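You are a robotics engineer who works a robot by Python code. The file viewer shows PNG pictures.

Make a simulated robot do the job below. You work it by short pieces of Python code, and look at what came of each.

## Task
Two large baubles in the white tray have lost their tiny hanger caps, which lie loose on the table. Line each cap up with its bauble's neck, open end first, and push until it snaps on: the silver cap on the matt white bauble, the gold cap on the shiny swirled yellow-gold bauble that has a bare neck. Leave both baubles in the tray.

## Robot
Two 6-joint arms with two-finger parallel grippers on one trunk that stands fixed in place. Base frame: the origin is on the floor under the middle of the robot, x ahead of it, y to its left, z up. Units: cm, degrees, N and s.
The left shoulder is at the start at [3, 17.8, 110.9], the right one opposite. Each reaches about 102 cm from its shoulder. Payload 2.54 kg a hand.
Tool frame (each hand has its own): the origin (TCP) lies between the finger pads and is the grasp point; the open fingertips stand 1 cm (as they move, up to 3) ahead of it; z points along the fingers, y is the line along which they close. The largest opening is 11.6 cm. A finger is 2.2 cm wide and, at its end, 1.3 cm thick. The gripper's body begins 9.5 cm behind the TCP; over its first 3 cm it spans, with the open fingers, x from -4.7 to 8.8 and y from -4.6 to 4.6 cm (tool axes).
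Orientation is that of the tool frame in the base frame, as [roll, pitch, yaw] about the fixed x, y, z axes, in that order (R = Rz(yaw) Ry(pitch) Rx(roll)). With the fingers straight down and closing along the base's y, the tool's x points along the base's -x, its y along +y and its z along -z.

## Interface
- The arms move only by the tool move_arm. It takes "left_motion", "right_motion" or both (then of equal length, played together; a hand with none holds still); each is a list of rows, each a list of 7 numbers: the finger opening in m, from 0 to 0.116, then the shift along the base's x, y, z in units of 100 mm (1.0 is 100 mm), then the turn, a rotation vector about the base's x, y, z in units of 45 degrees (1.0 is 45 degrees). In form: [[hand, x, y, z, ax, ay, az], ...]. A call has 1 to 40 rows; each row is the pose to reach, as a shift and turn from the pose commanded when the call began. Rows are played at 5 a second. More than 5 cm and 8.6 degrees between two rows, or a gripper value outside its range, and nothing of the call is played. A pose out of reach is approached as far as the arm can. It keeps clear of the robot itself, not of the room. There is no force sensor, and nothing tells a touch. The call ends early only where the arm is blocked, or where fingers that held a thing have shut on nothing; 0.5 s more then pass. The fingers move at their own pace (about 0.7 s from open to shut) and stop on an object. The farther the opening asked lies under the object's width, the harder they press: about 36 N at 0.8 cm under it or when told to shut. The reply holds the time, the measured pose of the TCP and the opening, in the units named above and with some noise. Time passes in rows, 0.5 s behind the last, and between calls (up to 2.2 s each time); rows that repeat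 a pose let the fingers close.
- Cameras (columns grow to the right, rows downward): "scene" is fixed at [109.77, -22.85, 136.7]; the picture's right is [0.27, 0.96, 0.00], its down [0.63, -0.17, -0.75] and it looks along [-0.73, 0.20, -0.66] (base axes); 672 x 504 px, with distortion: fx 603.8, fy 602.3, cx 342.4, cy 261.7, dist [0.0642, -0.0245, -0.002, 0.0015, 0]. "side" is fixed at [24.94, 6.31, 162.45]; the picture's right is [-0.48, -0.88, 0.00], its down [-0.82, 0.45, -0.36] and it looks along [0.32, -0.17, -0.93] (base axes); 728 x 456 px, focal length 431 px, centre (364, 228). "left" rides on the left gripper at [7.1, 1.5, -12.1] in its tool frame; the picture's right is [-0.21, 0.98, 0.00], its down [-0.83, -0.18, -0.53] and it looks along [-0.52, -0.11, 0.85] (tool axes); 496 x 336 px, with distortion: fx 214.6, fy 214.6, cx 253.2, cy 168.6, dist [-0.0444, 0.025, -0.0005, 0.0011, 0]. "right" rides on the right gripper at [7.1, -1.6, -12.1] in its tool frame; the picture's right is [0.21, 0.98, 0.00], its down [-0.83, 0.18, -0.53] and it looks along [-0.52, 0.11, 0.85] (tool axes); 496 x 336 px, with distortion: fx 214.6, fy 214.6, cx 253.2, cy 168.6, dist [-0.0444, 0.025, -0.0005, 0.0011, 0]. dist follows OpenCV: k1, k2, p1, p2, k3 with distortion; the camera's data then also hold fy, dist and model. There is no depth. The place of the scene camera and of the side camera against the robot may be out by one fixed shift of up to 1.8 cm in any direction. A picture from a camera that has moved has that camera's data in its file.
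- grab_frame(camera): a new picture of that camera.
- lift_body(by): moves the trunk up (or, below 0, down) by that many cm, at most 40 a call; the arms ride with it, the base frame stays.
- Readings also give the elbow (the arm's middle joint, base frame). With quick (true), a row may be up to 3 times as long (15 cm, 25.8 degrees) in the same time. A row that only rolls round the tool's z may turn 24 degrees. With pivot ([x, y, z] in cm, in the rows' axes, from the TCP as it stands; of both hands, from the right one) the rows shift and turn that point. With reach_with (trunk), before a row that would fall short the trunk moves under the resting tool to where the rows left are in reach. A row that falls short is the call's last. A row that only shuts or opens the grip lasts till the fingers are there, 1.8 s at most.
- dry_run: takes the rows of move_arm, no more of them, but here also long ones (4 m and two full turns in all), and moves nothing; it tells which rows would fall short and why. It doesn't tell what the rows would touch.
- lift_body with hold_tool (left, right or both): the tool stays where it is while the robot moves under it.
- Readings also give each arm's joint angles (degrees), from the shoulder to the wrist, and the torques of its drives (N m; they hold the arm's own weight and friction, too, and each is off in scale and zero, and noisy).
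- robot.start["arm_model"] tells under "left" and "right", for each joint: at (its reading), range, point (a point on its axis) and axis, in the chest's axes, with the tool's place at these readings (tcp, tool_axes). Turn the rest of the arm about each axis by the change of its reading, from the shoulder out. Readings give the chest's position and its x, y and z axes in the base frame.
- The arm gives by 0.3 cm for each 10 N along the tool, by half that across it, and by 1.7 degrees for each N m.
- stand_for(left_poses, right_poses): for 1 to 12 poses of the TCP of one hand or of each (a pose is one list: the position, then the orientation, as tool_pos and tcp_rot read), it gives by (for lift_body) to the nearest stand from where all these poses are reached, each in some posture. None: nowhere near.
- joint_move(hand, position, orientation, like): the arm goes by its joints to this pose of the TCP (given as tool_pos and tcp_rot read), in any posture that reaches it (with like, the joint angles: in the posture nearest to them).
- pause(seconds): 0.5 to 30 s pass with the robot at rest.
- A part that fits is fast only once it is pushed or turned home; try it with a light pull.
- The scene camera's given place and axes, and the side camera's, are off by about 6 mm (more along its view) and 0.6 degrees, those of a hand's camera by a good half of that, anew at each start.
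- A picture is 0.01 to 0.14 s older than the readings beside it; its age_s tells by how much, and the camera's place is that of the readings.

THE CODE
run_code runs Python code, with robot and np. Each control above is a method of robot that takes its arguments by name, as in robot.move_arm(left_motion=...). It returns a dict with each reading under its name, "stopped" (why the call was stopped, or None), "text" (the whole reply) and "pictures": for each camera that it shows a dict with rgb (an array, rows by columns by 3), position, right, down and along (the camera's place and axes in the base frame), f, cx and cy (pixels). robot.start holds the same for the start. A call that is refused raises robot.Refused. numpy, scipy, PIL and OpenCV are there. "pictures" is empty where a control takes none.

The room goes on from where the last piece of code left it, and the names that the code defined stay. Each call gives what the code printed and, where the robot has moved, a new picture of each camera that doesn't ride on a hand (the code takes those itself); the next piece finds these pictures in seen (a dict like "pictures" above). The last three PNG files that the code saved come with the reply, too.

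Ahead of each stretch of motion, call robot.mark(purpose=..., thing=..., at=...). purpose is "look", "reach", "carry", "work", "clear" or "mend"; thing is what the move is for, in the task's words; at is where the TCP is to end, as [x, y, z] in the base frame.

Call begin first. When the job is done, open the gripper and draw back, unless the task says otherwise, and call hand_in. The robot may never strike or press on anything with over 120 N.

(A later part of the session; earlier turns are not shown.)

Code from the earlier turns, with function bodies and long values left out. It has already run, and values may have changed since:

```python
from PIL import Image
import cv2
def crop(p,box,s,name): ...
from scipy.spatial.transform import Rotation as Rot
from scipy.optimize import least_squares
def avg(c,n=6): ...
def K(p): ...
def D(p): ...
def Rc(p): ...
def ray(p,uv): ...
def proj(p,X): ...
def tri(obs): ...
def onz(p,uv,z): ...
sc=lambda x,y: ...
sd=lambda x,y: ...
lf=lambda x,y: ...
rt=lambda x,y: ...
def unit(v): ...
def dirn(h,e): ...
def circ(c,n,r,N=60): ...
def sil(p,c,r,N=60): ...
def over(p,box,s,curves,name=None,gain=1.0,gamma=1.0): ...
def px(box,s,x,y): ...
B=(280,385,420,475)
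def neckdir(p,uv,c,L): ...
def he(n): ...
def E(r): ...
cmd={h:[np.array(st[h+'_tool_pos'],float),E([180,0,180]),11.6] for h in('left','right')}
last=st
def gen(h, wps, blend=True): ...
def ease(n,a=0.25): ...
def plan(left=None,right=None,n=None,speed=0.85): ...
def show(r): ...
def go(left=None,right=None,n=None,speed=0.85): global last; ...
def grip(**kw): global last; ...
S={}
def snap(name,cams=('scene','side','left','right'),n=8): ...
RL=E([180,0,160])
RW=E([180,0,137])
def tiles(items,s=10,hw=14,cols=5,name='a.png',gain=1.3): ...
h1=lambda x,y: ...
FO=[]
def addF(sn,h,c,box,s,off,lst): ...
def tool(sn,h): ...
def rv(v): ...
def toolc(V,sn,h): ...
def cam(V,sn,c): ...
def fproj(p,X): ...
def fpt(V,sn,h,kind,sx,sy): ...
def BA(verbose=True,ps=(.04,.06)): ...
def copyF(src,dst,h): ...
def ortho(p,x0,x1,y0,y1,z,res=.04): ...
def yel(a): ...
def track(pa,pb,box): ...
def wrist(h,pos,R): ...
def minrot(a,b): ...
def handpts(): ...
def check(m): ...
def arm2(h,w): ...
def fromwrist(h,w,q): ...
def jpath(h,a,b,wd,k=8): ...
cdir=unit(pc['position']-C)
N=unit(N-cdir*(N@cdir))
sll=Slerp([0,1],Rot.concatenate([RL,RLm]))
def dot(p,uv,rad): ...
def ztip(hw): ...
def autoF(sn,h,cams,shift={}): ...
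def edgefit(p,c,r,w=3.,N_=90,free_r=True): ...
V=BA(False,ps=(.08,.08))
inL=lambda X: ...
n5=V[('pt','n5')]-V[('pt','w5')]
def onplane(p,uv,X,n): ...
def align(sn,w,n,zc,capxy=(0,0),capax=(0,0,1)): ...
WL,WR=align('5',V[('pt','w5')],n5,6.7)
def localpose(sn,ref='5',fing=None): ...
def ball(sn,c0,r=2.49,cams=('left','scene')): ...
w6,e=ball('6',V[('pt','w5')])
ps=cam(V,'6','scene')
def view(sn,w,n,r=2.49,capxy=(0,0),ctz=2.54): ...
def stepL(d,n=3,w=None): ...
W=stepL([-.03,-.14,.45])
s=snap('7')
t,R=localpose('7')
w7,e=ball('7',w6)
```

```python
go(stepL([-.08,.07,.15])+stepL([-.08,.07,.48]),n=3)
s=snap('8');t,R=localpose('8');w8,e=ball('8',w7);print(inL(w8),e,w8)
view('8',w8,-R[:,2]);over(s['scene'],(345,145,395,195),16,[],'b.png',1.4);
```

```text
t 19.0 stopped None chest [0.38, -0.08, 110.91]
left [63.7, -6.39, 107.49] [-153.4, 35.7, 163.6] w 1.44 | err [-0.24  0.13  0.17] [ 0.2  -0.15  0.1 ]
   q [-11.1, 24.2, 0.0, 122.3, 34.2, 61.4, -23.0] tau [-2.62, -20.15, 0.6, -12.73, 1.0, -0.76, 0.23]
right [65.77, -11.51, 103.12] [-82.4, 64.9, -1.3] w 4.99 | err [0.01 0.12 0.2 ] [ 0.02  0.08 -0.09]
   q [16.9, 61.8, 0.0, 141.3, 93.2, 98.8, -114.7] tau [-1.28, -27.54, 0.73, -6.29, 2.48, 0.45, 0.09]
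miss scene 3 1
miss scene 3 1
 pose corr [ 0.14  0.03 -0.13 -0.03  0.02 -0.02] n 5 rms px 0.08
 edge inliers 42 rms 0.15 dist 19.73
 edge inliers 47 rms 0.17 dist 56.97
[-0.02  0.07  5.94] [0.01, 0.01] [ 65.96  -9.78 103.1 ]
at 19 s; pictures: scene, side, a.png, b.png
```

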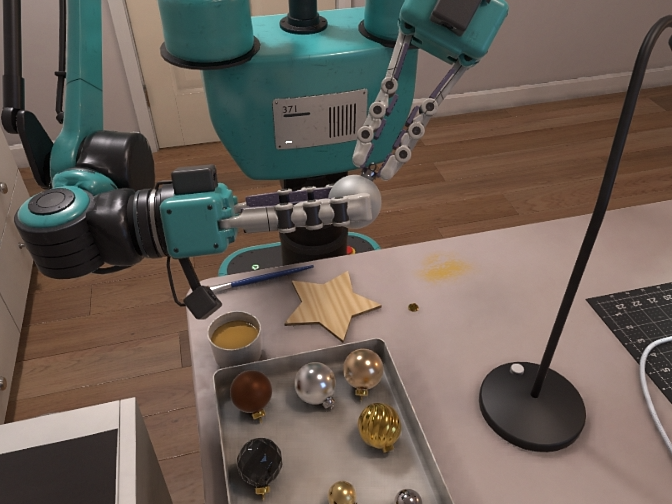

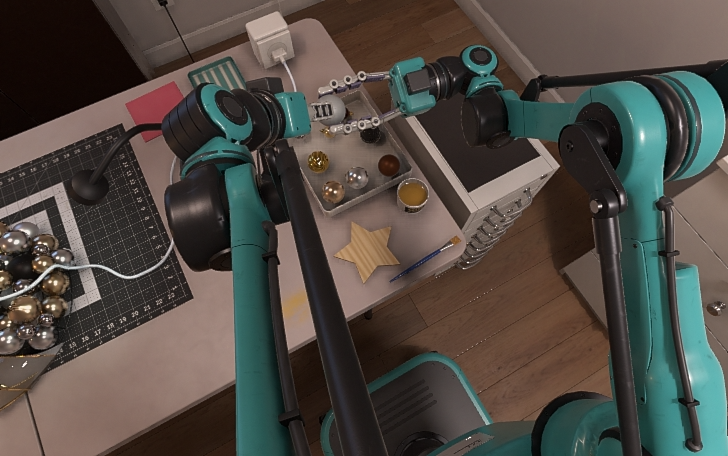

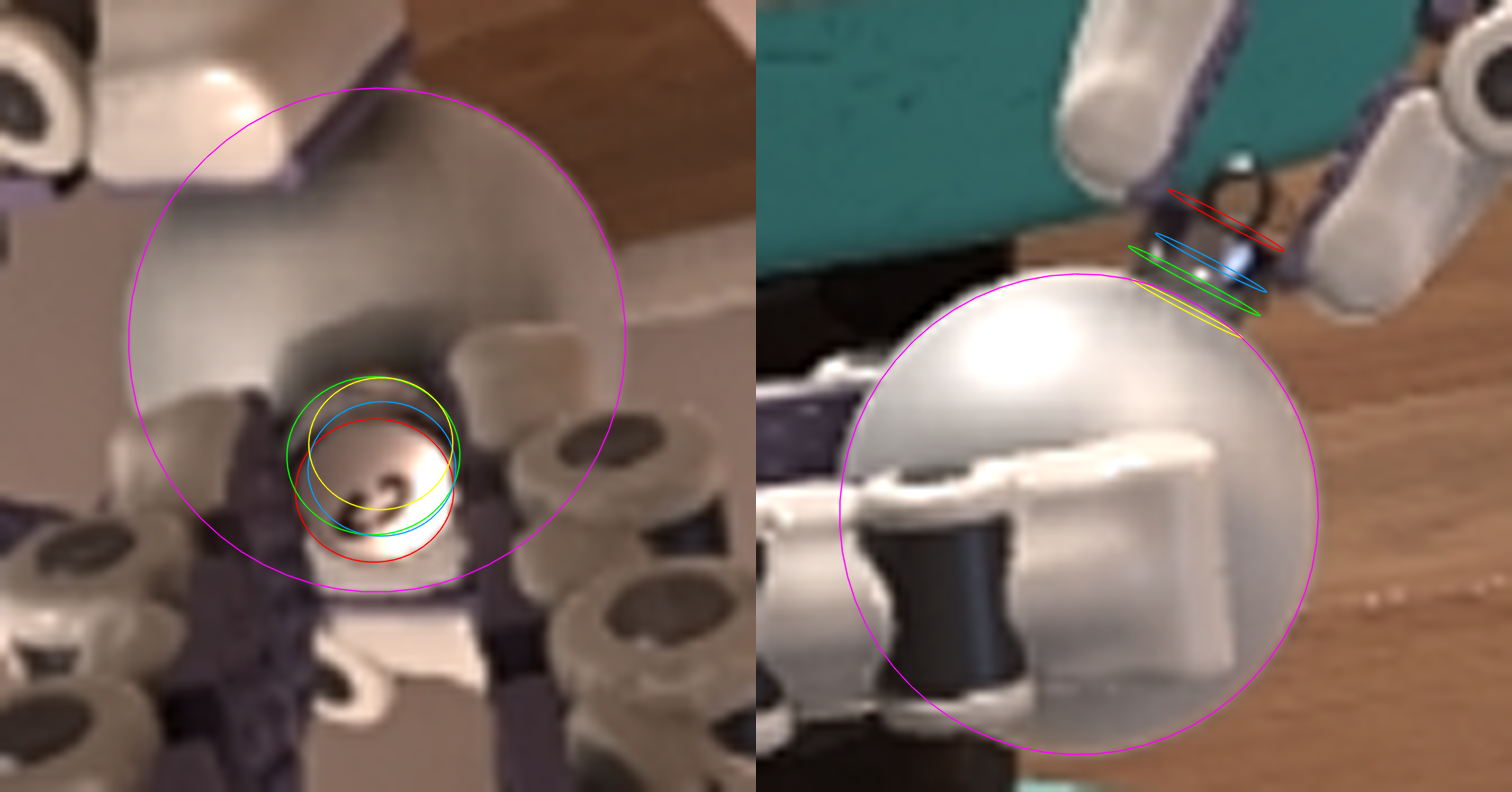

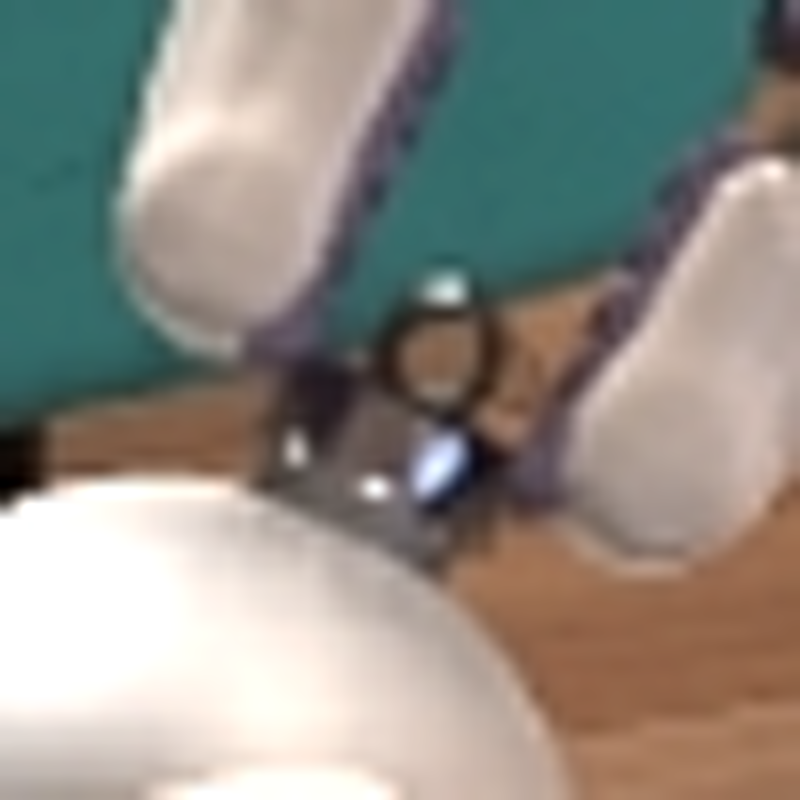

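```python
go(stepL([0,.04,.7]),n=4)
s=snap('9');t,R=localpose('9');w9,e=ball('9',w8);print(inL(w9),e,w9)
view('9',w9,-R[:,2]);over(s['scene'],(345,145,395,195),16,[],'b.png',1.4);
```

```text
t 20.1 stopped None chest [0.38, -0.09, 110.91]
left [63.98, -6.56, 107.3] [-153.4, 35.5, 163.6] w 1.44 | err [-0.24  0.34  0.51] [0.25 0.04 0.1 ]
   q [-11.2, 24.8, 0.0, 122.5, 34.1, 61.4, -22.8] tau [-4.72, -17.59, 0.89, -12.03, 1.0, -1.1, 0.25]
right [65.88, -11.75, 102.98] [-83.1, 64.9, -2.1] w 4.99 | err [ 0.12 -0.12  0.06] [-0.28  0.09 -0.26]
   q [17.1, 61.8, 0.0, 141.3, 92.9, 98.6, -114.7] tau [-4.94, -30.53, 0.97, -6.12, 4.11, 1.76, 0.15]
miss scene 3 1
miss scene 3 1
 pose corr [ 0.06 -0.03 -0.07  0.    0.    0.  ] n 5 rms px 0.05
 edge inliers 40 rms 0.12 dist 19.40
 edge inliers 44 rms 0.15 dist 56.96
[-0.    0.02  5.79] [0.02, 0.02] [ 66.08  -9.96 102.96]
at 20 s; pictures: scene, side, a.png, b.png
```

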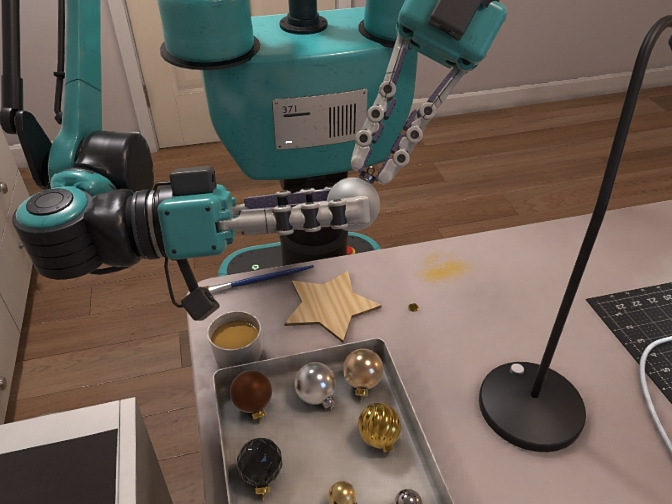

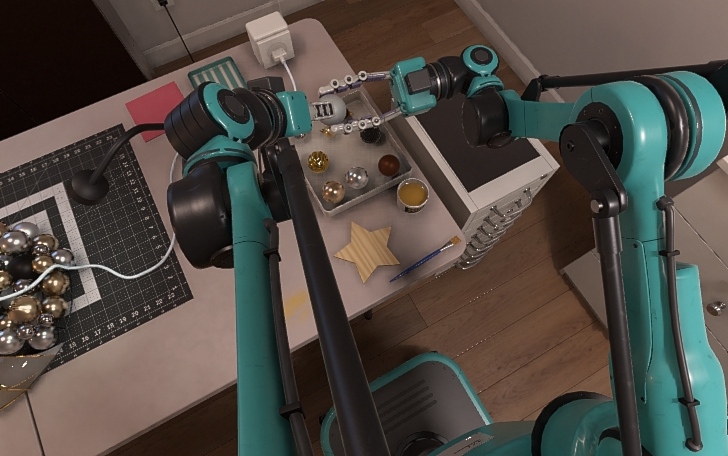

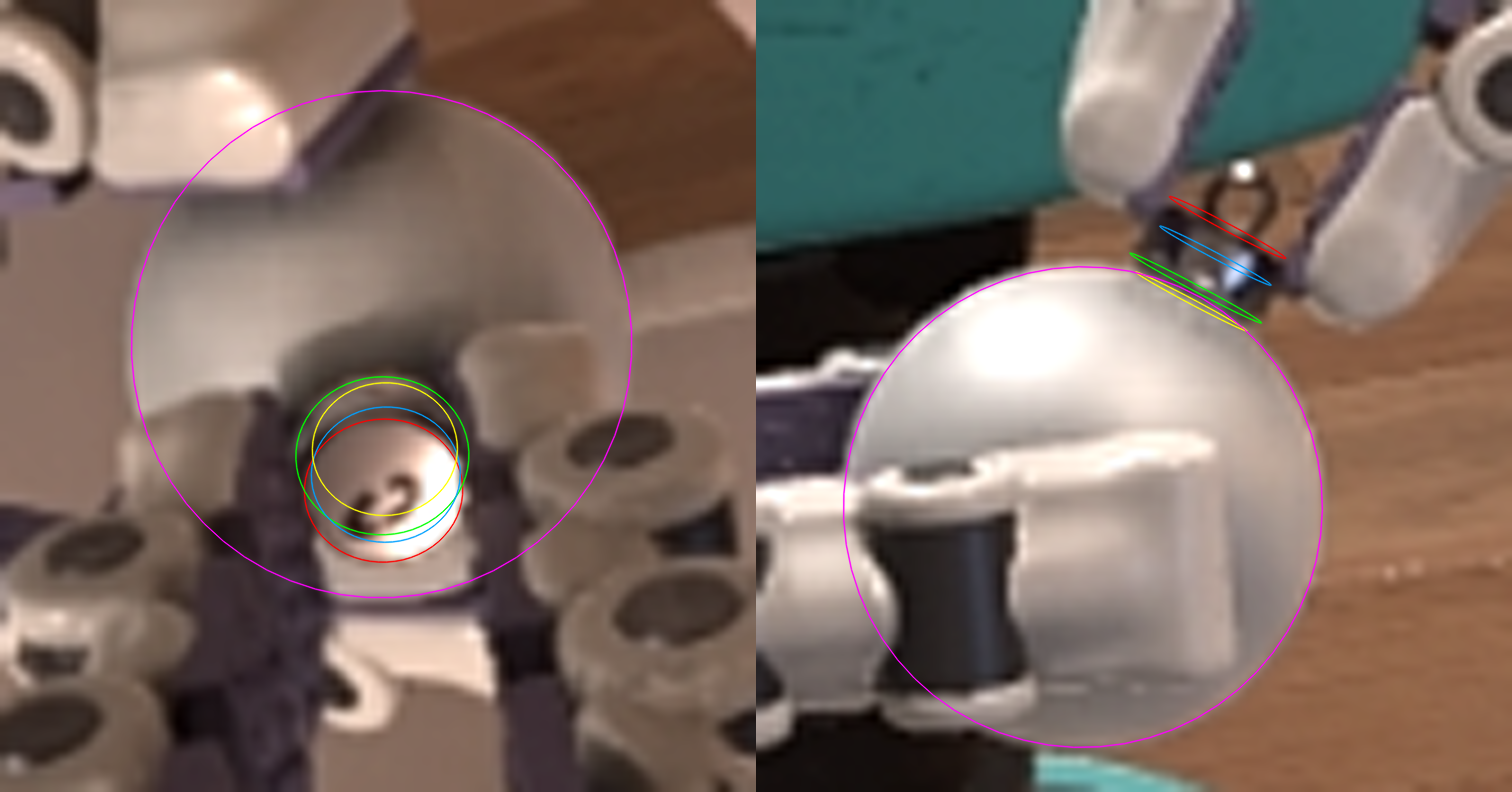

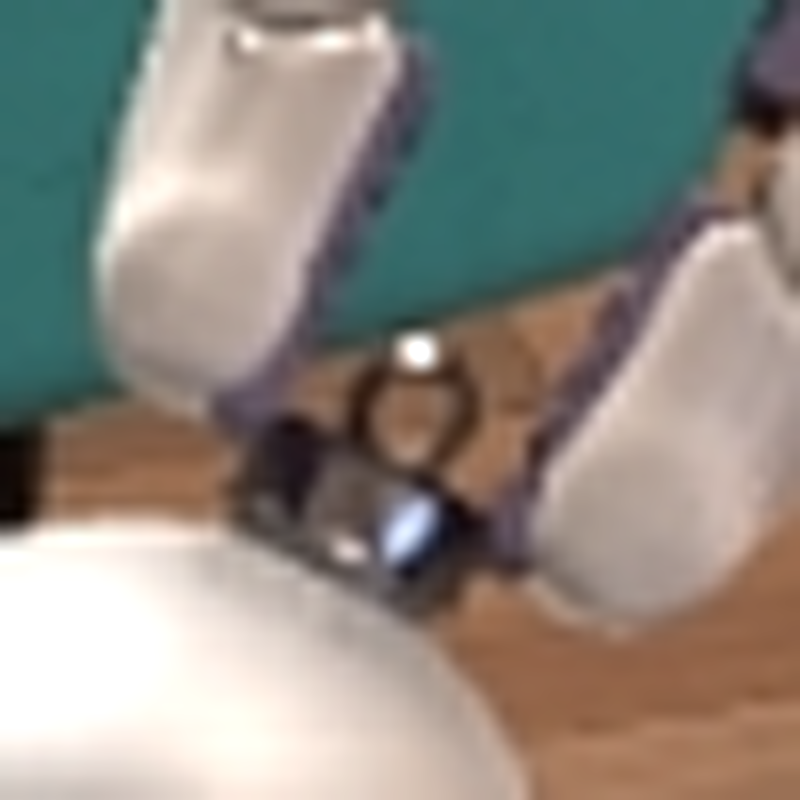

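```python
ps=cam(V,'9','scene')
def profile(p,c,uvtop,k=150):
    v=unit(c-p['position']);a=unit(onplane(p,uvtop,c,v)-c);b=np.cross(v,a)
    A,Bq=np.meshgrid(np.arange(4.2,1.8,-1/k),np.arange(-1.2,1.2,1/k),indexing='ij')
    uv=fproj(p,c+np.outer(A.ravel(),a)+np.outer(Bq.ravel(),b)).reshape(A.shape+(2,)).astype(np.float32)
    im=np.clip(cv2.remap(p['rgb'],uv[...,0],uv[...,1],cv2.INTER_CUBIC)*1.5,0,255).astype(np.uint8)
    for h in(2.5,3.0,3.25,3.5,4.0):
        y=int((4.2-h)*k);im[y,::3]=(0,255,0);cv2.putText(im,str(h),(0,y-2),0,.4,(0,255,0))
    return im
ims=[]
for k,uv in(('black',sc(250,975)),('brown',sc(238,668)),('champ',sc(646,580))):
    c=V[('pt',k)];u,_=edgefit(ps,c,2.49,free_r=False,w=2);c=onz(ps,u,c[2]);ims.append(profile(ps,c,uv))
REF=ims[:]
ims.append(profile(ps,w9,fproj(ps,w9-3*R[:,2])[0]))
Image.fromarray(np.hstack(ims)).save('a.png')
```

```text
edge inliers 36 rms 0.18 dist 69.58
 edge inliers 56 rms 0.20 dist 74.93
 edge inliers 64 rms 0.16 dist 76.37
at 20 s; pictures: a.png
```

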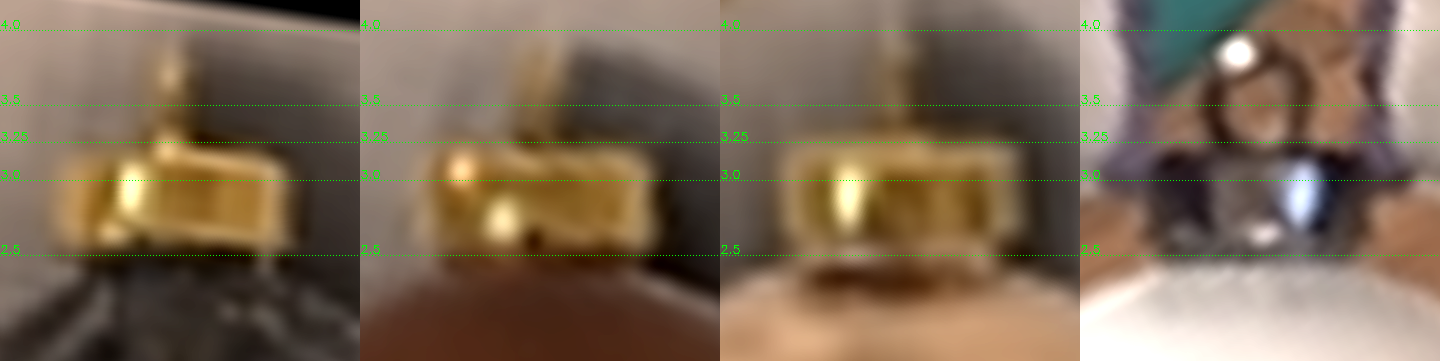

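```python
W=stepL([0,0,-1.1])
robot.mark(purpose='work',thing='light pull on the silver cap to check that it has snapped on',at=[float(x) for x in W[0][0]])
go(W,n=4)
s=snap('10');t,R=localpose('10');w10,e=ball('10',w7);print(inL(w10),e,w10,'ball moved along axis',(w10-w7)@R[:,2])
view('10',w10,-R[:,2]);ps=cam(V,'10','scene')
Image.fromarray(np.hstack([REF[2],ims[3],profile(ps,w10,fproj(ps,w10-3*R[:,2])[0])])).save('b.png')
```

```text
t 21.2 stopped None chest [0.38, -0.08, 110.91]
left [63.68, -6.32, 107.57] [-153.4, 35.4, 163.6] w 1.44 | err [-0.13 -0.06 -0.02] [0.28 0.13 0.1 ]
   q [-11.0, 24.2, 0.0, 122.1, 34.2, 61.5, -23.1] tau [0.68, -22.75, 0.7, -14.73, 1.27, -0.96, 0.18]
right [65.6, -11.46, 103.25] [-81.9, 64.8, -0.5] w 4.99 | err [-0.16  0.17  0.33] [ 0.23 -0.03  0.26]
   q [16.8, 61.7, 0.0, 141.4, 93.5, 98.7, -114.6] tau [0.72, -25.97, 1.27, -5.56, 1.19, -0.15, 0.1]
miss scene 3 -1
 pose corr [-0.03  0.02 -0.12  0.01 -0.02  0.02] n 6 rms px 0.10
 edge inliers 28 rms 0.19 dist 19.90
 edge inliers 46 rms 0.17 dist 56.97
[0.05 0.07 5.83] [0.01, 0.01] [ 65.71  -9.57 103.1 ] ball moved along axis -0.1488629563734486
at 21 s; pictures: scene, side, a.png, b.png
```

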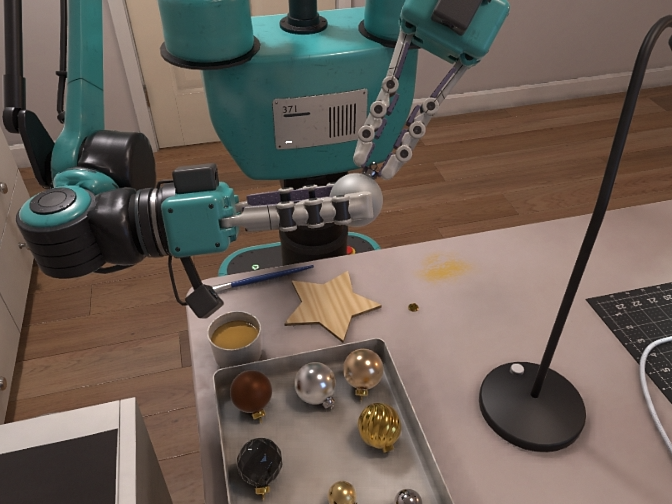

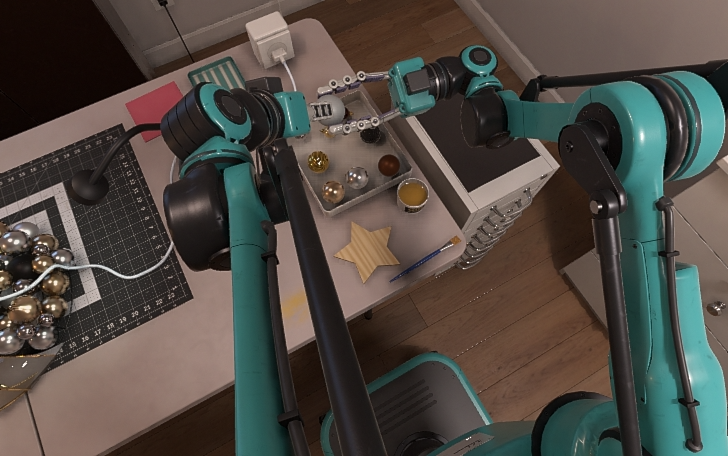

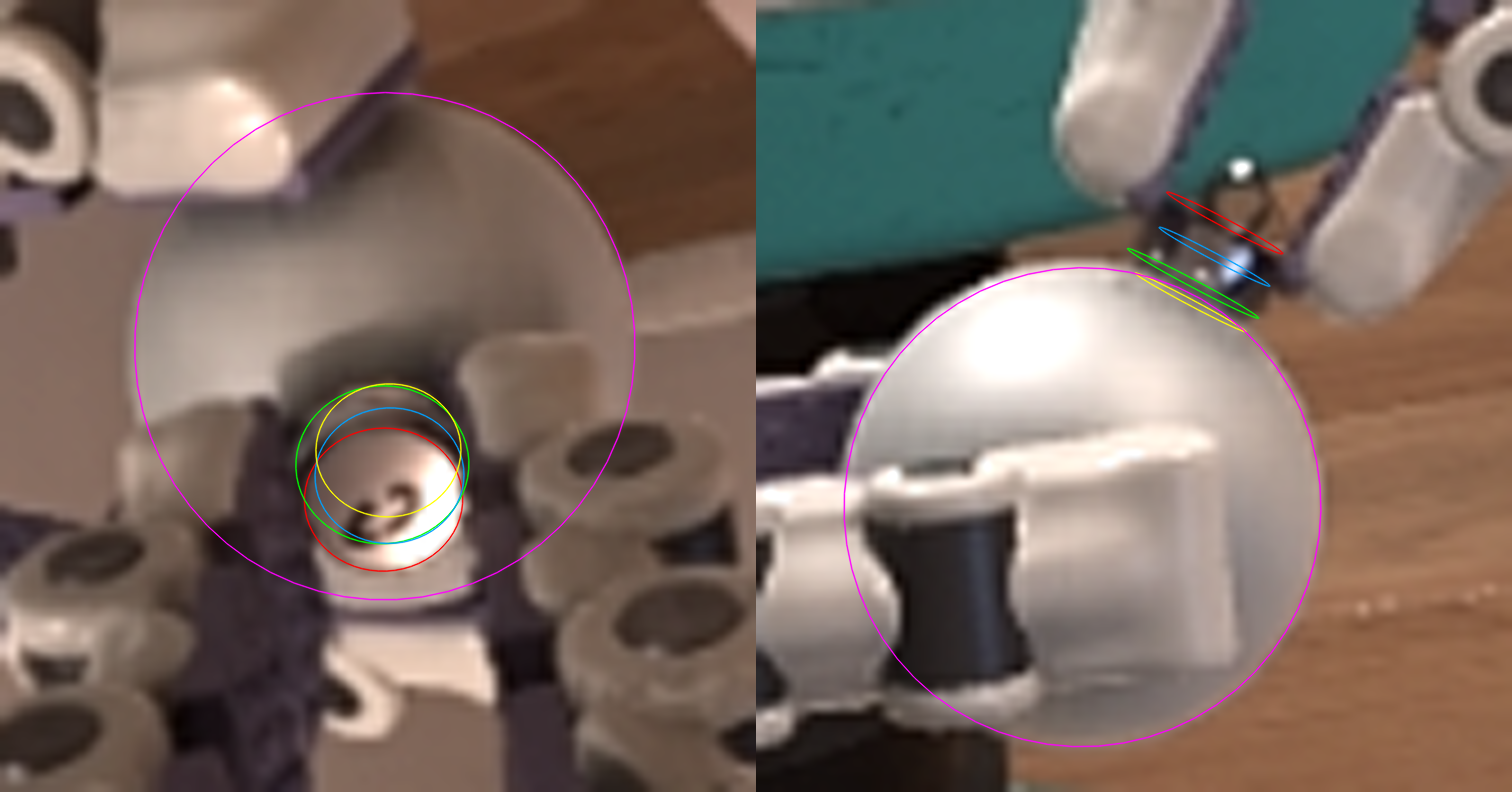

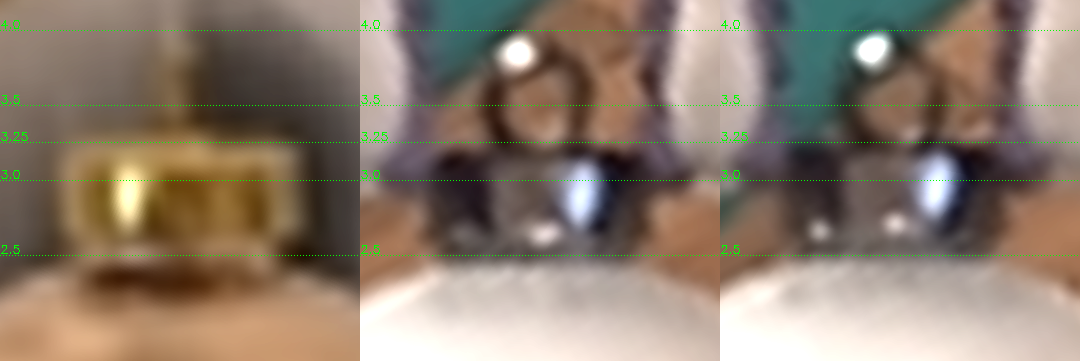

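```python
tr,Rr=toolc(V,'5','right');nT=Rr.T@unit(n5);wT=Rr.T@(V[('pt','w5')]-tr);print('neck in right tool',nT,'ball',wT,'at pick',he(RW.apply(nT)))
for k in('gold cap','silver cap','gold','white','champ','sgold'):print(k,V[('pt',k)])
print('left tool at 2',toolc(V,'2','left')[0],'right',toolc(V,'2','right')[0])
# tray wall top line from two planes
def plane(p,a,b): o,d=ray(p,a);return o,unit(np.cross(d,ray(p,b)[1]))
pls=[plane(cam(V,'0','scene'),sc(760,417),sc(1000,965)),plane(cam(V,'1','right'),h1(890,30),h1(986,380)),plane(cam(V,'0','side'),px((290,110),10,5,434),px((290,110),10,330,992))]
for x in(66,70,76):
    A=np.array([n[1:] for o,n in pls]);b=np.array([n@o-n[0]*x for o,n in pls]);print(x,np.linalg.lstsq(A,b,rcond=None)[:2])
cg=V[('pt','gold')];ps=cam(V,'10','scene')
print([ (he(n)) for n in neckdir(ps,px(B,8,874,529),cg,2.96)[0]])
ng=dirn(10,-34)
a=over(ps,(345,390,425,470),9,[],None,1.3)
b=over(ps,(345,390,425,470),9,[sil(ps,cg,2.49),circ(cg+ng*2.95,ng,.65),circ(cg+ng*2.41,ng,.65),np.array([[66,-4.1,77.7],[80,-4.1,77.7]])],None,1.3)
Image.fromarray(np.hstack([a,b])).save('a.png')
p=cam(V,'1','right');over(p,(270,20,410,150),7,[sil(p,cg,2.49),np.array([[x,-4.1,77.7] for x in range(64,84)])],'b.png',1.3);
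```

```text
neck in right tool [-0.82  0.12  0.56] ball [ 0.04 -0.03  1.72] at pick [-34.9 -34.2]
gold cap [53.93  3.03 73.88]
silver cap [49.9  10.01 73.9 ]
gold [73.23 -8.32 76.71]
white [ 72.4  -15.34  76.74]
champ [64.95 -7.86 76.68]
sgold [ 79.67 -14.55  75.73]
left tool at 2 [49.82 10.01 77.81] right [ 72.3  -15.49  78.59]
66 (array([-3.97, 76.99]), array([0.]))
70 (array([-3.92, 76.88]), array([0.]))
76 (array([-3.85, 76.72]), array([0.]))
[array([  5., -22.]), array([  8.9, -34.4])]
at 21 s; pictures: a.png, b.png
```

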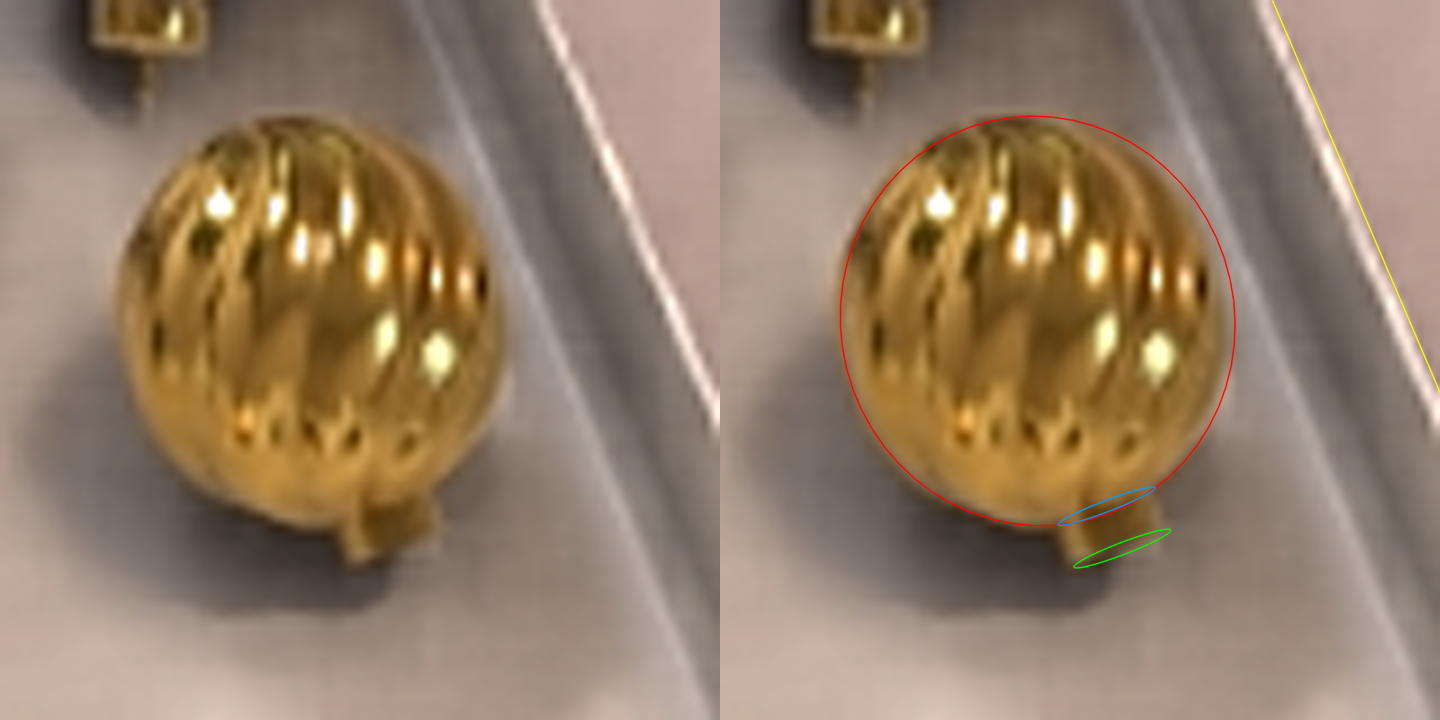

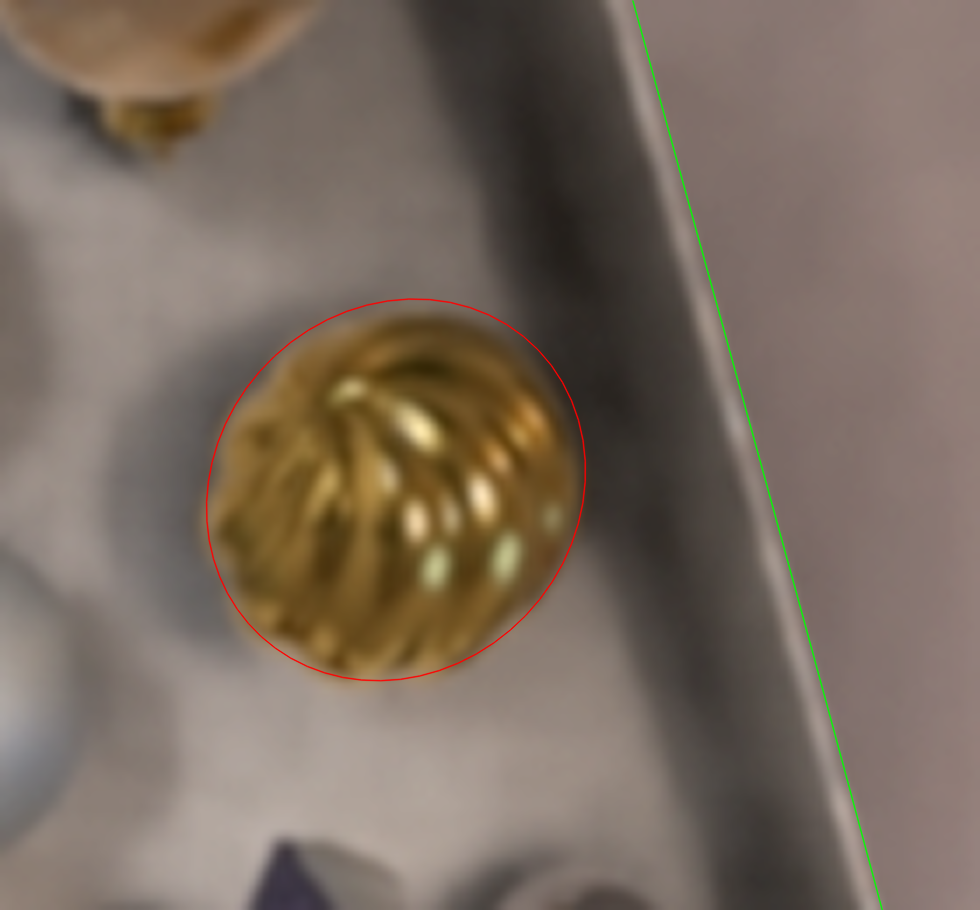

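```python
def release(h,w,wps,n=4):
    global last
    cmd[h][2]=w
    m=plan(**{h:[(p,r,w) for p,r in wps]},n=n)
    m[h+'_motion']=[[w/100,0,0,0,0,0,0]]+m[h+'_motion']
    r=robot.move_arm(**m);last=r;cmd[h]=[np.array(wps[-1][0],float),wps[-1][1],w];show(r)
pb=stepL([0,0,-3.5])[0][0]
robot.mark(purpose='clear',thing='silver cap',at=[float(x) for x in pb])
release('left',3.0,[(pb,cmd['left'][1])],n=3)
s=snap('11');t,R=toolc(V,'11','left');ps=cam(V,'11','scene')
w11,e=ball('11',w7,cams=('side','scene'))
Image.fromarray(np.hstack(REF+[profile(ps,w11,fproj(ps,w11-3*R[:,2])[0])])).save('a.png')
over(s['left'],(190,80,330,190),7,[],'b.png',1.3)
RWp=Rot.from_rotvec(np.radians(-4)*dirn(55,0))*RW;print('neck when set down',he(RWp.apply(nT)))
pick=np.array([72.47,-15.34,78.28]);pput=pick+RW.apply(wT)-RWp.apply(wT)+[0,0,.02]
up=pput+[0,0,8]
WR=jpath('right',(up,RWp),cmd['right'][:2],4.45)[::-1][1:]+[(up,RWp,4.45),(pput,RWp,4.45)]
WL=[([57,1.5,103],sll(.6),3.0),([54.22,2.91,86],RL,3.0),([54.22,2.91,77.7],RL,3.0)]
m=plan(WL,WR,speed=.97);print(len(m['left_motion']));check(m)
print(robot.dry_run(**m)['text'])
```

```text
t 22.9 stopped None chest [0.37, -0.07, 110.91]
left [62.59, -4.32, 110.36] [-153.5, 35.4, 163.6] w 3.02 | err [ 0.08 -0.09  0.23] [0.36 0.11 0.16]
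   q [-9.0, 19.6, 0.0, 118.6, 35.0, 62.7, -24.9] tau [-0.87, -20.26, 0.77, -13.85, 1.14, -0.61, 0.21]
right [65.75, -11.5, 103.31] [-82.3, 64.8, -1.1] w 4.99 | err [-0.01  0.13  0.39] [ 0.06 -0.02  0.02]
   q [16.8, 61.8, 0.0, 141.3, 93.3, 98.7, -114.7] tau [-0.17, -27.38, 0.78, -6.3, 2.12, 0.18, 0.11]
 edge inliers 63 rms 0.15 dist 72.65
 edge inliers 45 rms 0.14 dist 56.97
neck when set down [-34.9 -30.2]
32
0 hands 4.5 lamp 13.8 lowR 93.3 lowL 106.8 [-35.  63.  25.] [  93.   99. -114.]
3 hands 4.9 lamp 13.6 lowR 93.7 lowL 105.9 [-33.  64.  24.] [  89.   99. -108.]
6 hands 6.6 lamp 13.4 lowR 94.9 lowL 103.8 [-28.  67.  21.] [ 81. 100. -95.]
9 hands 9.9 lamp 13.5 lowR 96.9 lowL 100.8 [-22.  71.  18.] [ 69.  99. -76.]
12 hands 12.4 lamp 13.8 lowR 96.8 lowL 96.9 [-16.  75.  15.] [ 57.  98. -56.]
15 hands 14.3 lamp 14.0 lowR 94.7 lowL 92.5 [-10.  79.  11.] [ 44.  96. -35.]
18 hands 16.0 lamp 14.5 lowR 92.0 lowL 88.0 [-5. 84.  7.] [ 31.  93. -13.]
21 hands 13.6 lamp 14.4 lowR 88.7 lowL 83.5 [-1. 88.  5.] [17. 90. 10.]
24 hands 10.8 lamp 14.2 lowR 85.0 lowL 79.2 [-0. 90.  4.] [ 4. 87. 34.]
27 hands 9.3 lamp 14.4 lowR 79.8 lowL 76.0 [ 0. 90.  4.] [-2. 87. 46.]
30 hands 8.9 lamp 14.4 lowR 75.5 lowL 74.6 [ 0. 90.  4.] [-2. 87. 46.]
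31 hands 8.9 lamp 14.4 lowR 75.1 lowL 74.5 [ 0. 90.  4.] [-2. 87. 46.]
every row is in reach
at 23 s; pictures: scene, side, a.png, b.png
```

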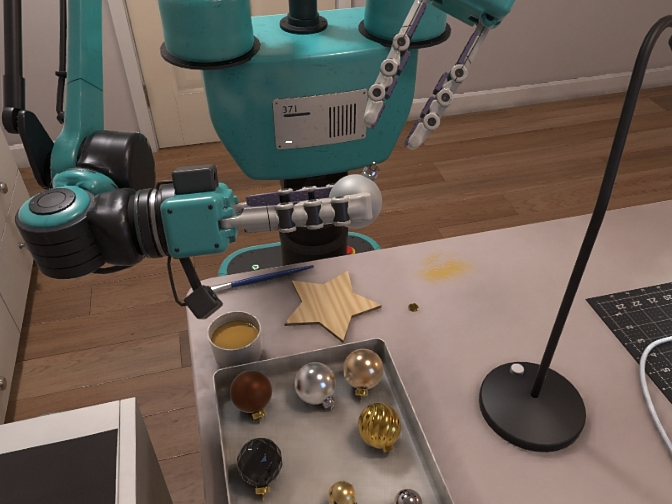

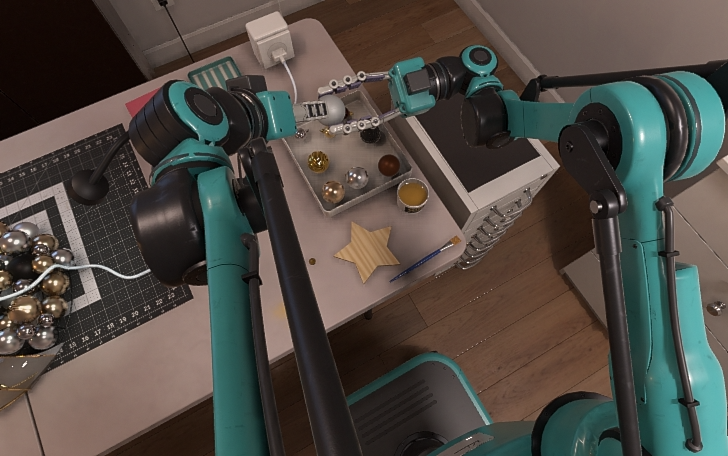

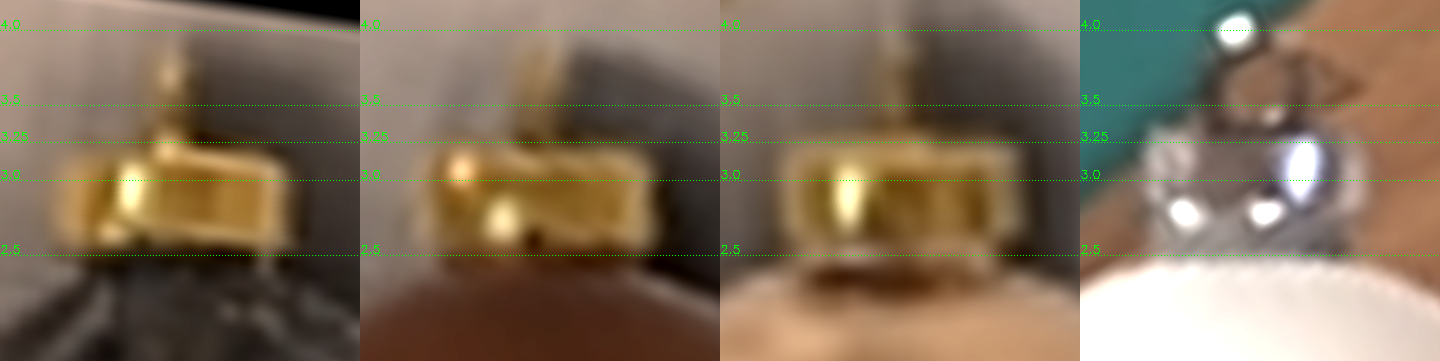

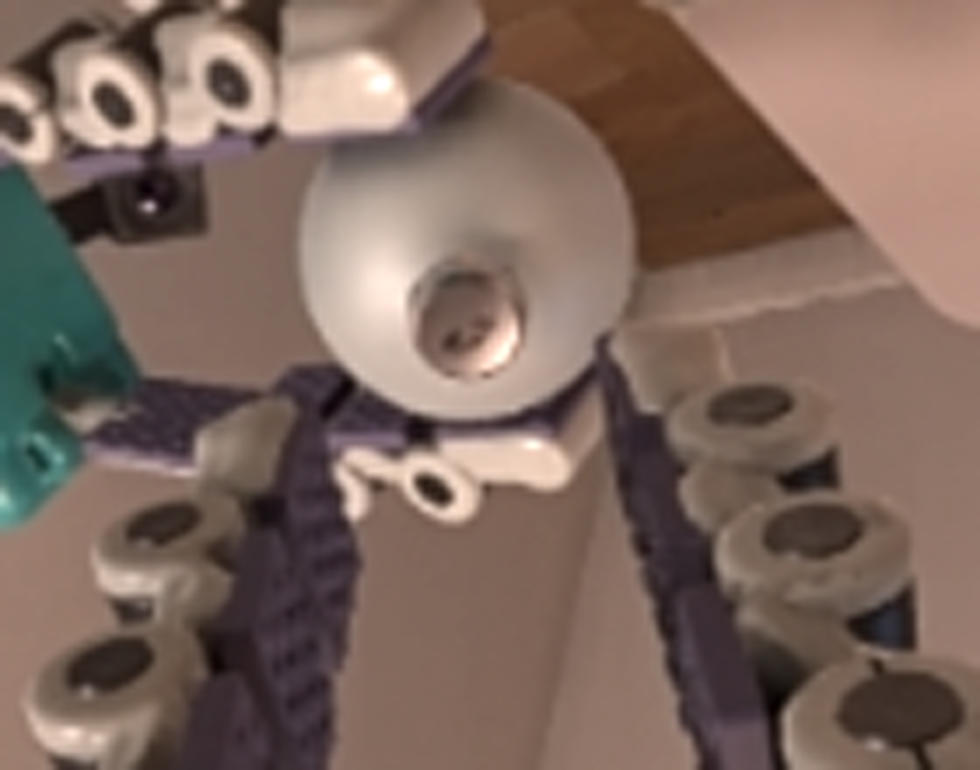

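```python
s=snap('11b',cams=('scene','left'))
ps=cam(V,'7','scene');ax=unit(fproj(ps,w7+3*N)[0]-fproj(ps,w7)[0]);pxcm=np.linalg.norm(fproj(ps,w7+3*N)[0]-fproj(ps,w7)[0])/3
def hl(p,uv,r=2.5):
    g=p['rgb'].astype(float).min(2);yy,xx=np.mgrid[:g.shape[0],:g.shape[1]]
    for _ in range(4):
        mk=np.hypot(xx-uv[0],yy-uv[1])<r;wt=np.clip(g-0.5*(g[mk].max()+np.median(g[mk])),0,None)*mk
        uv=((xx*wt).sum()/wt.sum(),(yy*wt).sum()/wt.sum())
    return np.array(uv)
ims2=[]
for k,zz in(('7',6.2),('8',5.94),('9',5.79),('10',5.83),('11',5.9),('11b',5.9)):
    sh,q=track(S['7']['scene'],S[k]['scene'],(330,198,374,228))
    u0=fproj(ps,w7)[0]+sh;g=u0+ax*pxcm*(zz-1.95)+np.array([ax[1],-ax[0]])*1.6
    u=hl(S[k]['scene'],g);print(k,sh,round(q,3),'loop highlight height',round(((u-u0)@ax)/pxcm,3),'side',round(np.cross(np.r_[ax,0],np.r_[u-u0,0])[2]/pxcm,3))
    pk=cam(V,k,'scene');c=onplane(pk,u0,w7,cdir);ims2.append(profile(dict(pk,rgb=(pk['rgb']*.8).astype(np.uint8)),c,u0+ax*30))
Image.fromarray(np.vstack([np.hstack(ims2[:3]),np.hstack(ims2[3:]),np.hstack(REF)])).save('a.png')
```

```text
7 [0. 0.] 0.999 loop highlight height 4.249 side -0.276
8 [-0.62  0.5 ] 0.986 loop highlight height 3.988 side -0.205
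9 [-2.38  3.12] 0.985 loop highlight height 3.909 side -0.168
10 [ 0.88 -1.25] 0.988 loop highlight height 3.885 side -0.218
11 [0. 0.] 0.997 loop highlight height 4.028 side -0.195
11b [0. 0.] 0.997 loop highlight height 4.029 side -0.195
at 23 s; pictures: a.png
```

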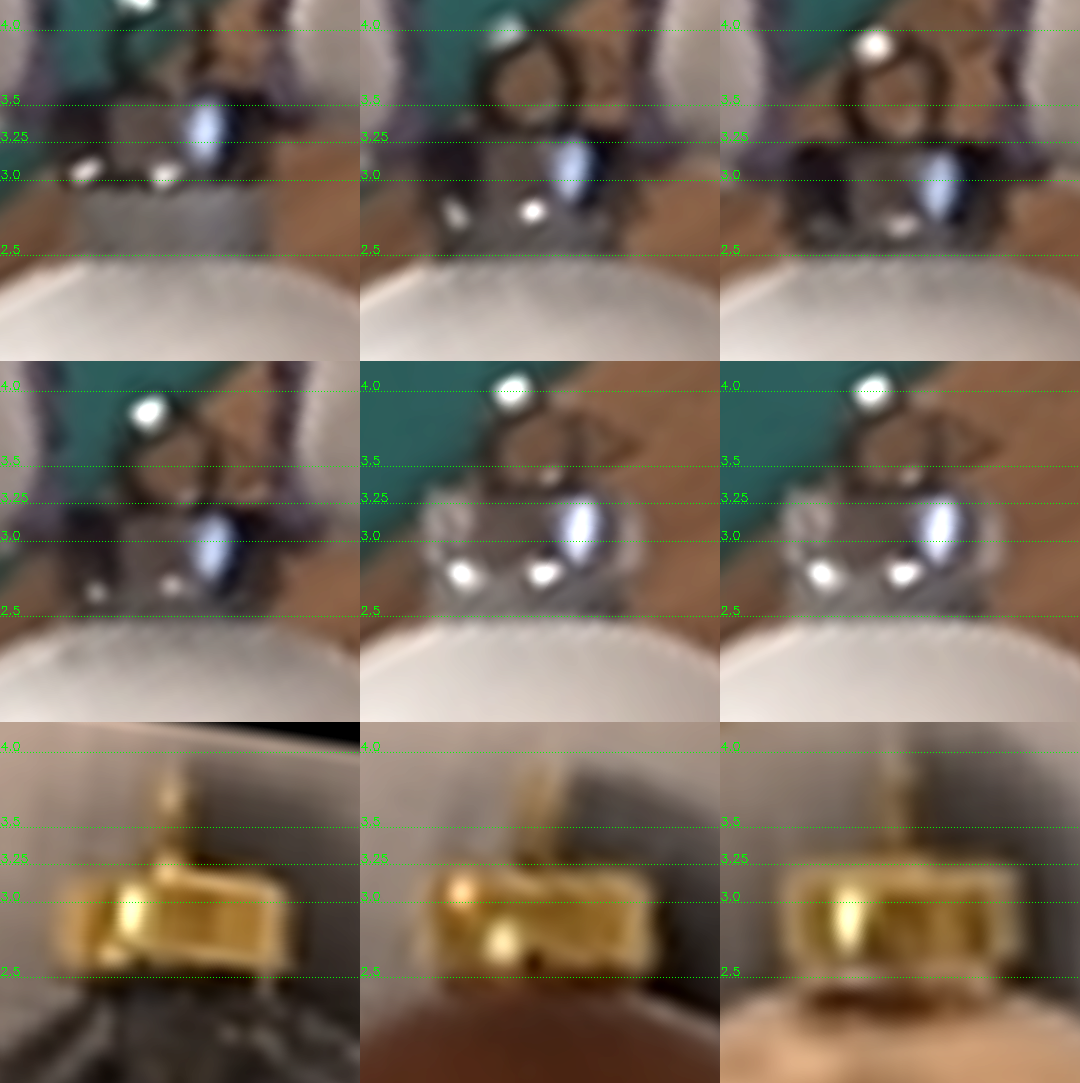

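```python
W=stepL([0,0,3.77],w=2.3)
robot.mark(purpose='mend',thing='silver cap, not yet snapped home',at=[float(x) for x in W[0][0]])
go(W,n=4)
s=snap('12');t,R=localpose('12',fing=[last['left_width']/2+.04,2.78,0]);w12,e=ball('12',w7);print(inL(w12),e,w12)
view('12',w12,-R[:,2])
```

```text
t 24.2 stopped None chest [0.39, -0.09, 110.91]
left [63.73, -6.3, 107.62] [-153.4, 35.4, 163.7] w 2.45 | err [-0.18  0.12  0.22] [0.28 0.13 0.2 ]
   q [-11.0, 24.2, 0.0, 122.0, 34.2, 61.6, -23.0] tau [-1.48, -20.75, 0.78, -13.32, 0.93, -0.84, 0.25]
right [65.75, -11.51, 103.31] [-82.3, 64.8, -1.1] w 4.99 | err [-0.01  0.12  0.39] [ 0.06 -0.02  0.02]
   q [16.8, 61.7, 0.0, 141.3, 93.3, 98.7, -114.7] tau [-0.45, -26.92, 0.9, -5.61, 2.2, 0.24, 0.12]
miss scene 3 -1
miss scene 3 1
miss scene 3 -1
 pose corr [ 0.07  0.01 -0.07 -0.01  0.   -0.01] n 5 rms px 0.08
 edge inliers 48 rms 0.14 dist 19.76
 edge inliers 40 rms 0.14 dist 56.97
[0.03 0.06 5.95] [0.01, 0.01] [ 65.99  -9.74 103.15]
at 24 s; pictures: scene, side, a.png
```

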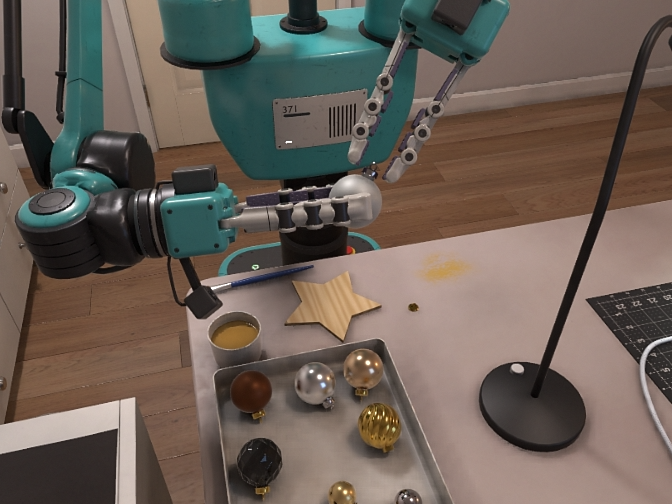

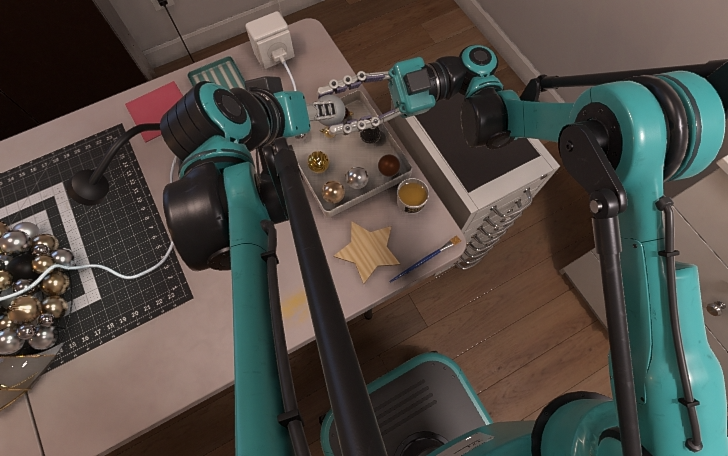

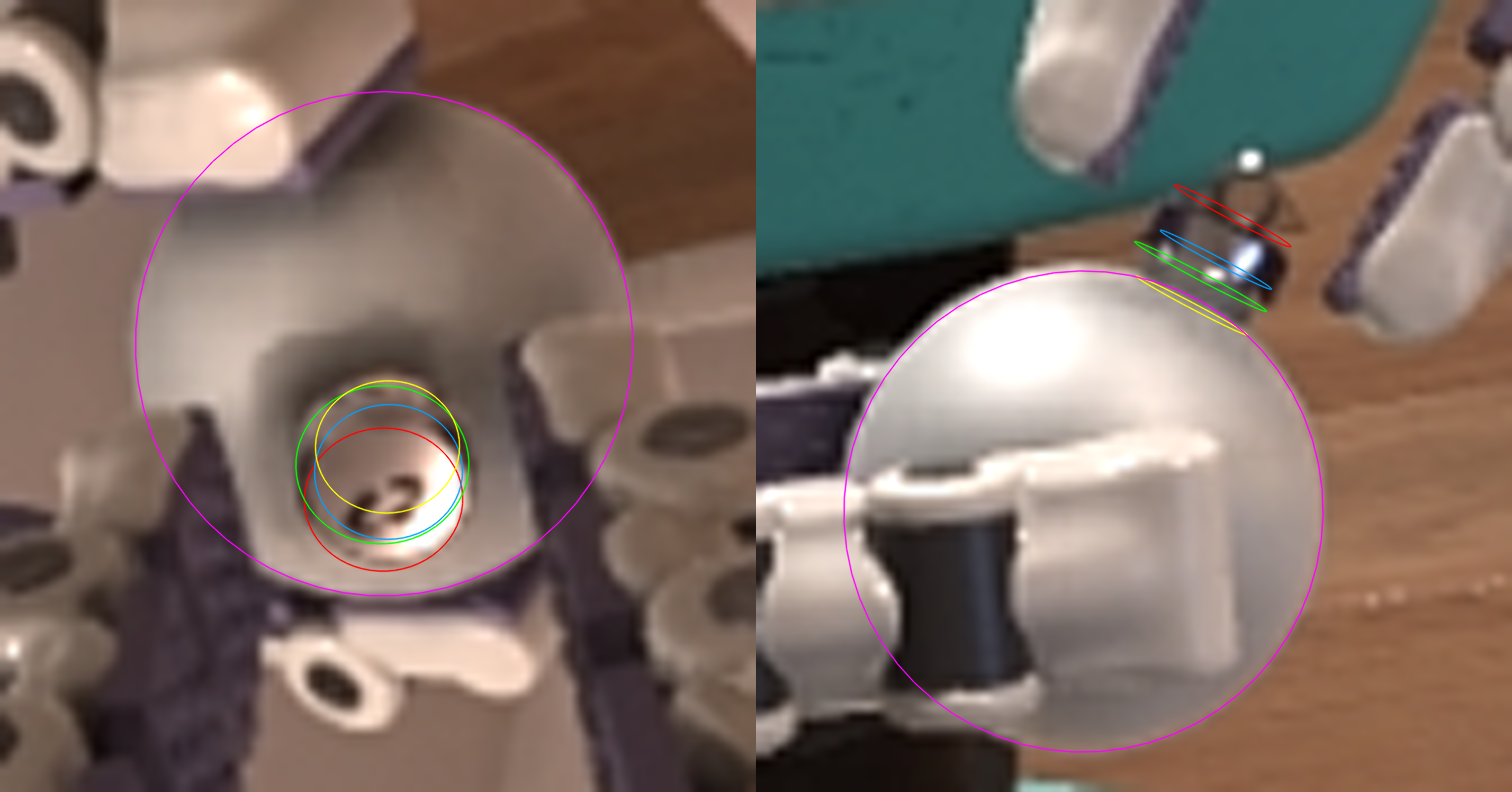

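```python
def rowsL(lst):
    global last
    rows=[[w/100]+[float(x) for x in cmd['left'][1].apply(d)/10]+[0,0,0] for w,d in lst]
    r=robot.move_arm(left_motion=rows);last=r
    cmd['left']=[cmd['left'][0]+cmd['left'][1].apply(lst[-1][1]),cmd['left'][1],lst[-1][0]];show(r)
def depth(k):
    ps=cam(V,'7','scene');sh,q=track(S['7']['scene'],S[k]['scene'],(330,198,374,228))
    u0=fproj(ps,w7)[0]+sh;g=u0+ax*pxcm*(3.9)+np.array([ax[1],-ax[0]])*1.6
    u=hl(S[k]['scene'],g);print(k,sh,round(q,3),'loop highlight height',round(((u-u0)@ax)/pxcm,3))
def prof(k,w):
    pk=cam(V,k,'scene');return profile(dict(pk,rgb=(pk['rgb']*.85).astype(np.uint8)),w,fproj(pk,w+3*N)[0])
robot.mark(purpose='work',thing='press the silver cap home',at=[float(x) for x in stepL([.02,.04,1.42])[0][0]])
d0=np.array([.02,.04,.12])
rowsL([(2.3,d0),(.6,d0)]+[(.6,d0+[0,0,z]) for z in(.25,.65,1.05,1.3)])
s=snap('13');t,R=localpose('13');w13,e=ball('13',w9);print(inL(w13),e,w13);depth('13')
view('13',w13,-R[:,2])
Image.fromarray(np.hstack([REF[0],prof('9',w9),prof('12',w12),prof('13',w13)])).save('b.png')
```

```text
t 26.0 stopped None chest [0.38, -0.08, 110.91]
left [64.15, -6.9, 106.7] [-153.3, 35.7, 163.6] w 1.45 | err [-0.29  0.31  0.36] [ 0.12 -0.13  0.05]
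   q [-11.4, 25.6, 0.0, 123.2, 34.4, 61.1, -22.9] tau [-3.73, -17.48, 0.79, -11.97, 0.75, -0.98, 0.18]
right [65.86, -11.68, 102.92] [-83.3, 64.9, -2.5] w 4.93 | err [ 0.1  -0.05  0.  ] [-0.36  0.09 -0.48]
   q [17.1, 61.9, 0.0, 141.3, 92.8, 98.6, -114.7] tau [-4.63, -31.64, 0.87, -6.36, 4.57, 1.88, 0.06]
miss scene 3 1
miss scene 3 1
 pose corr [ 0.09  0.2   0.03 -0.    0.    0.  ] n 5 rms px 0.07
 edge inliers 44 rms 0.17 dist 19.29
 edge inliers 15 rms 0.18 dist 56.91
[ 0.26 -0.04  5.1 ] [0.03, 0.03] [ 65.8   -9.8  102.86]
13 [-2.75  4.12] 0.977 loop highlight height 3.969
at 26 s; pictures: scene, side, a.png, b.png
```

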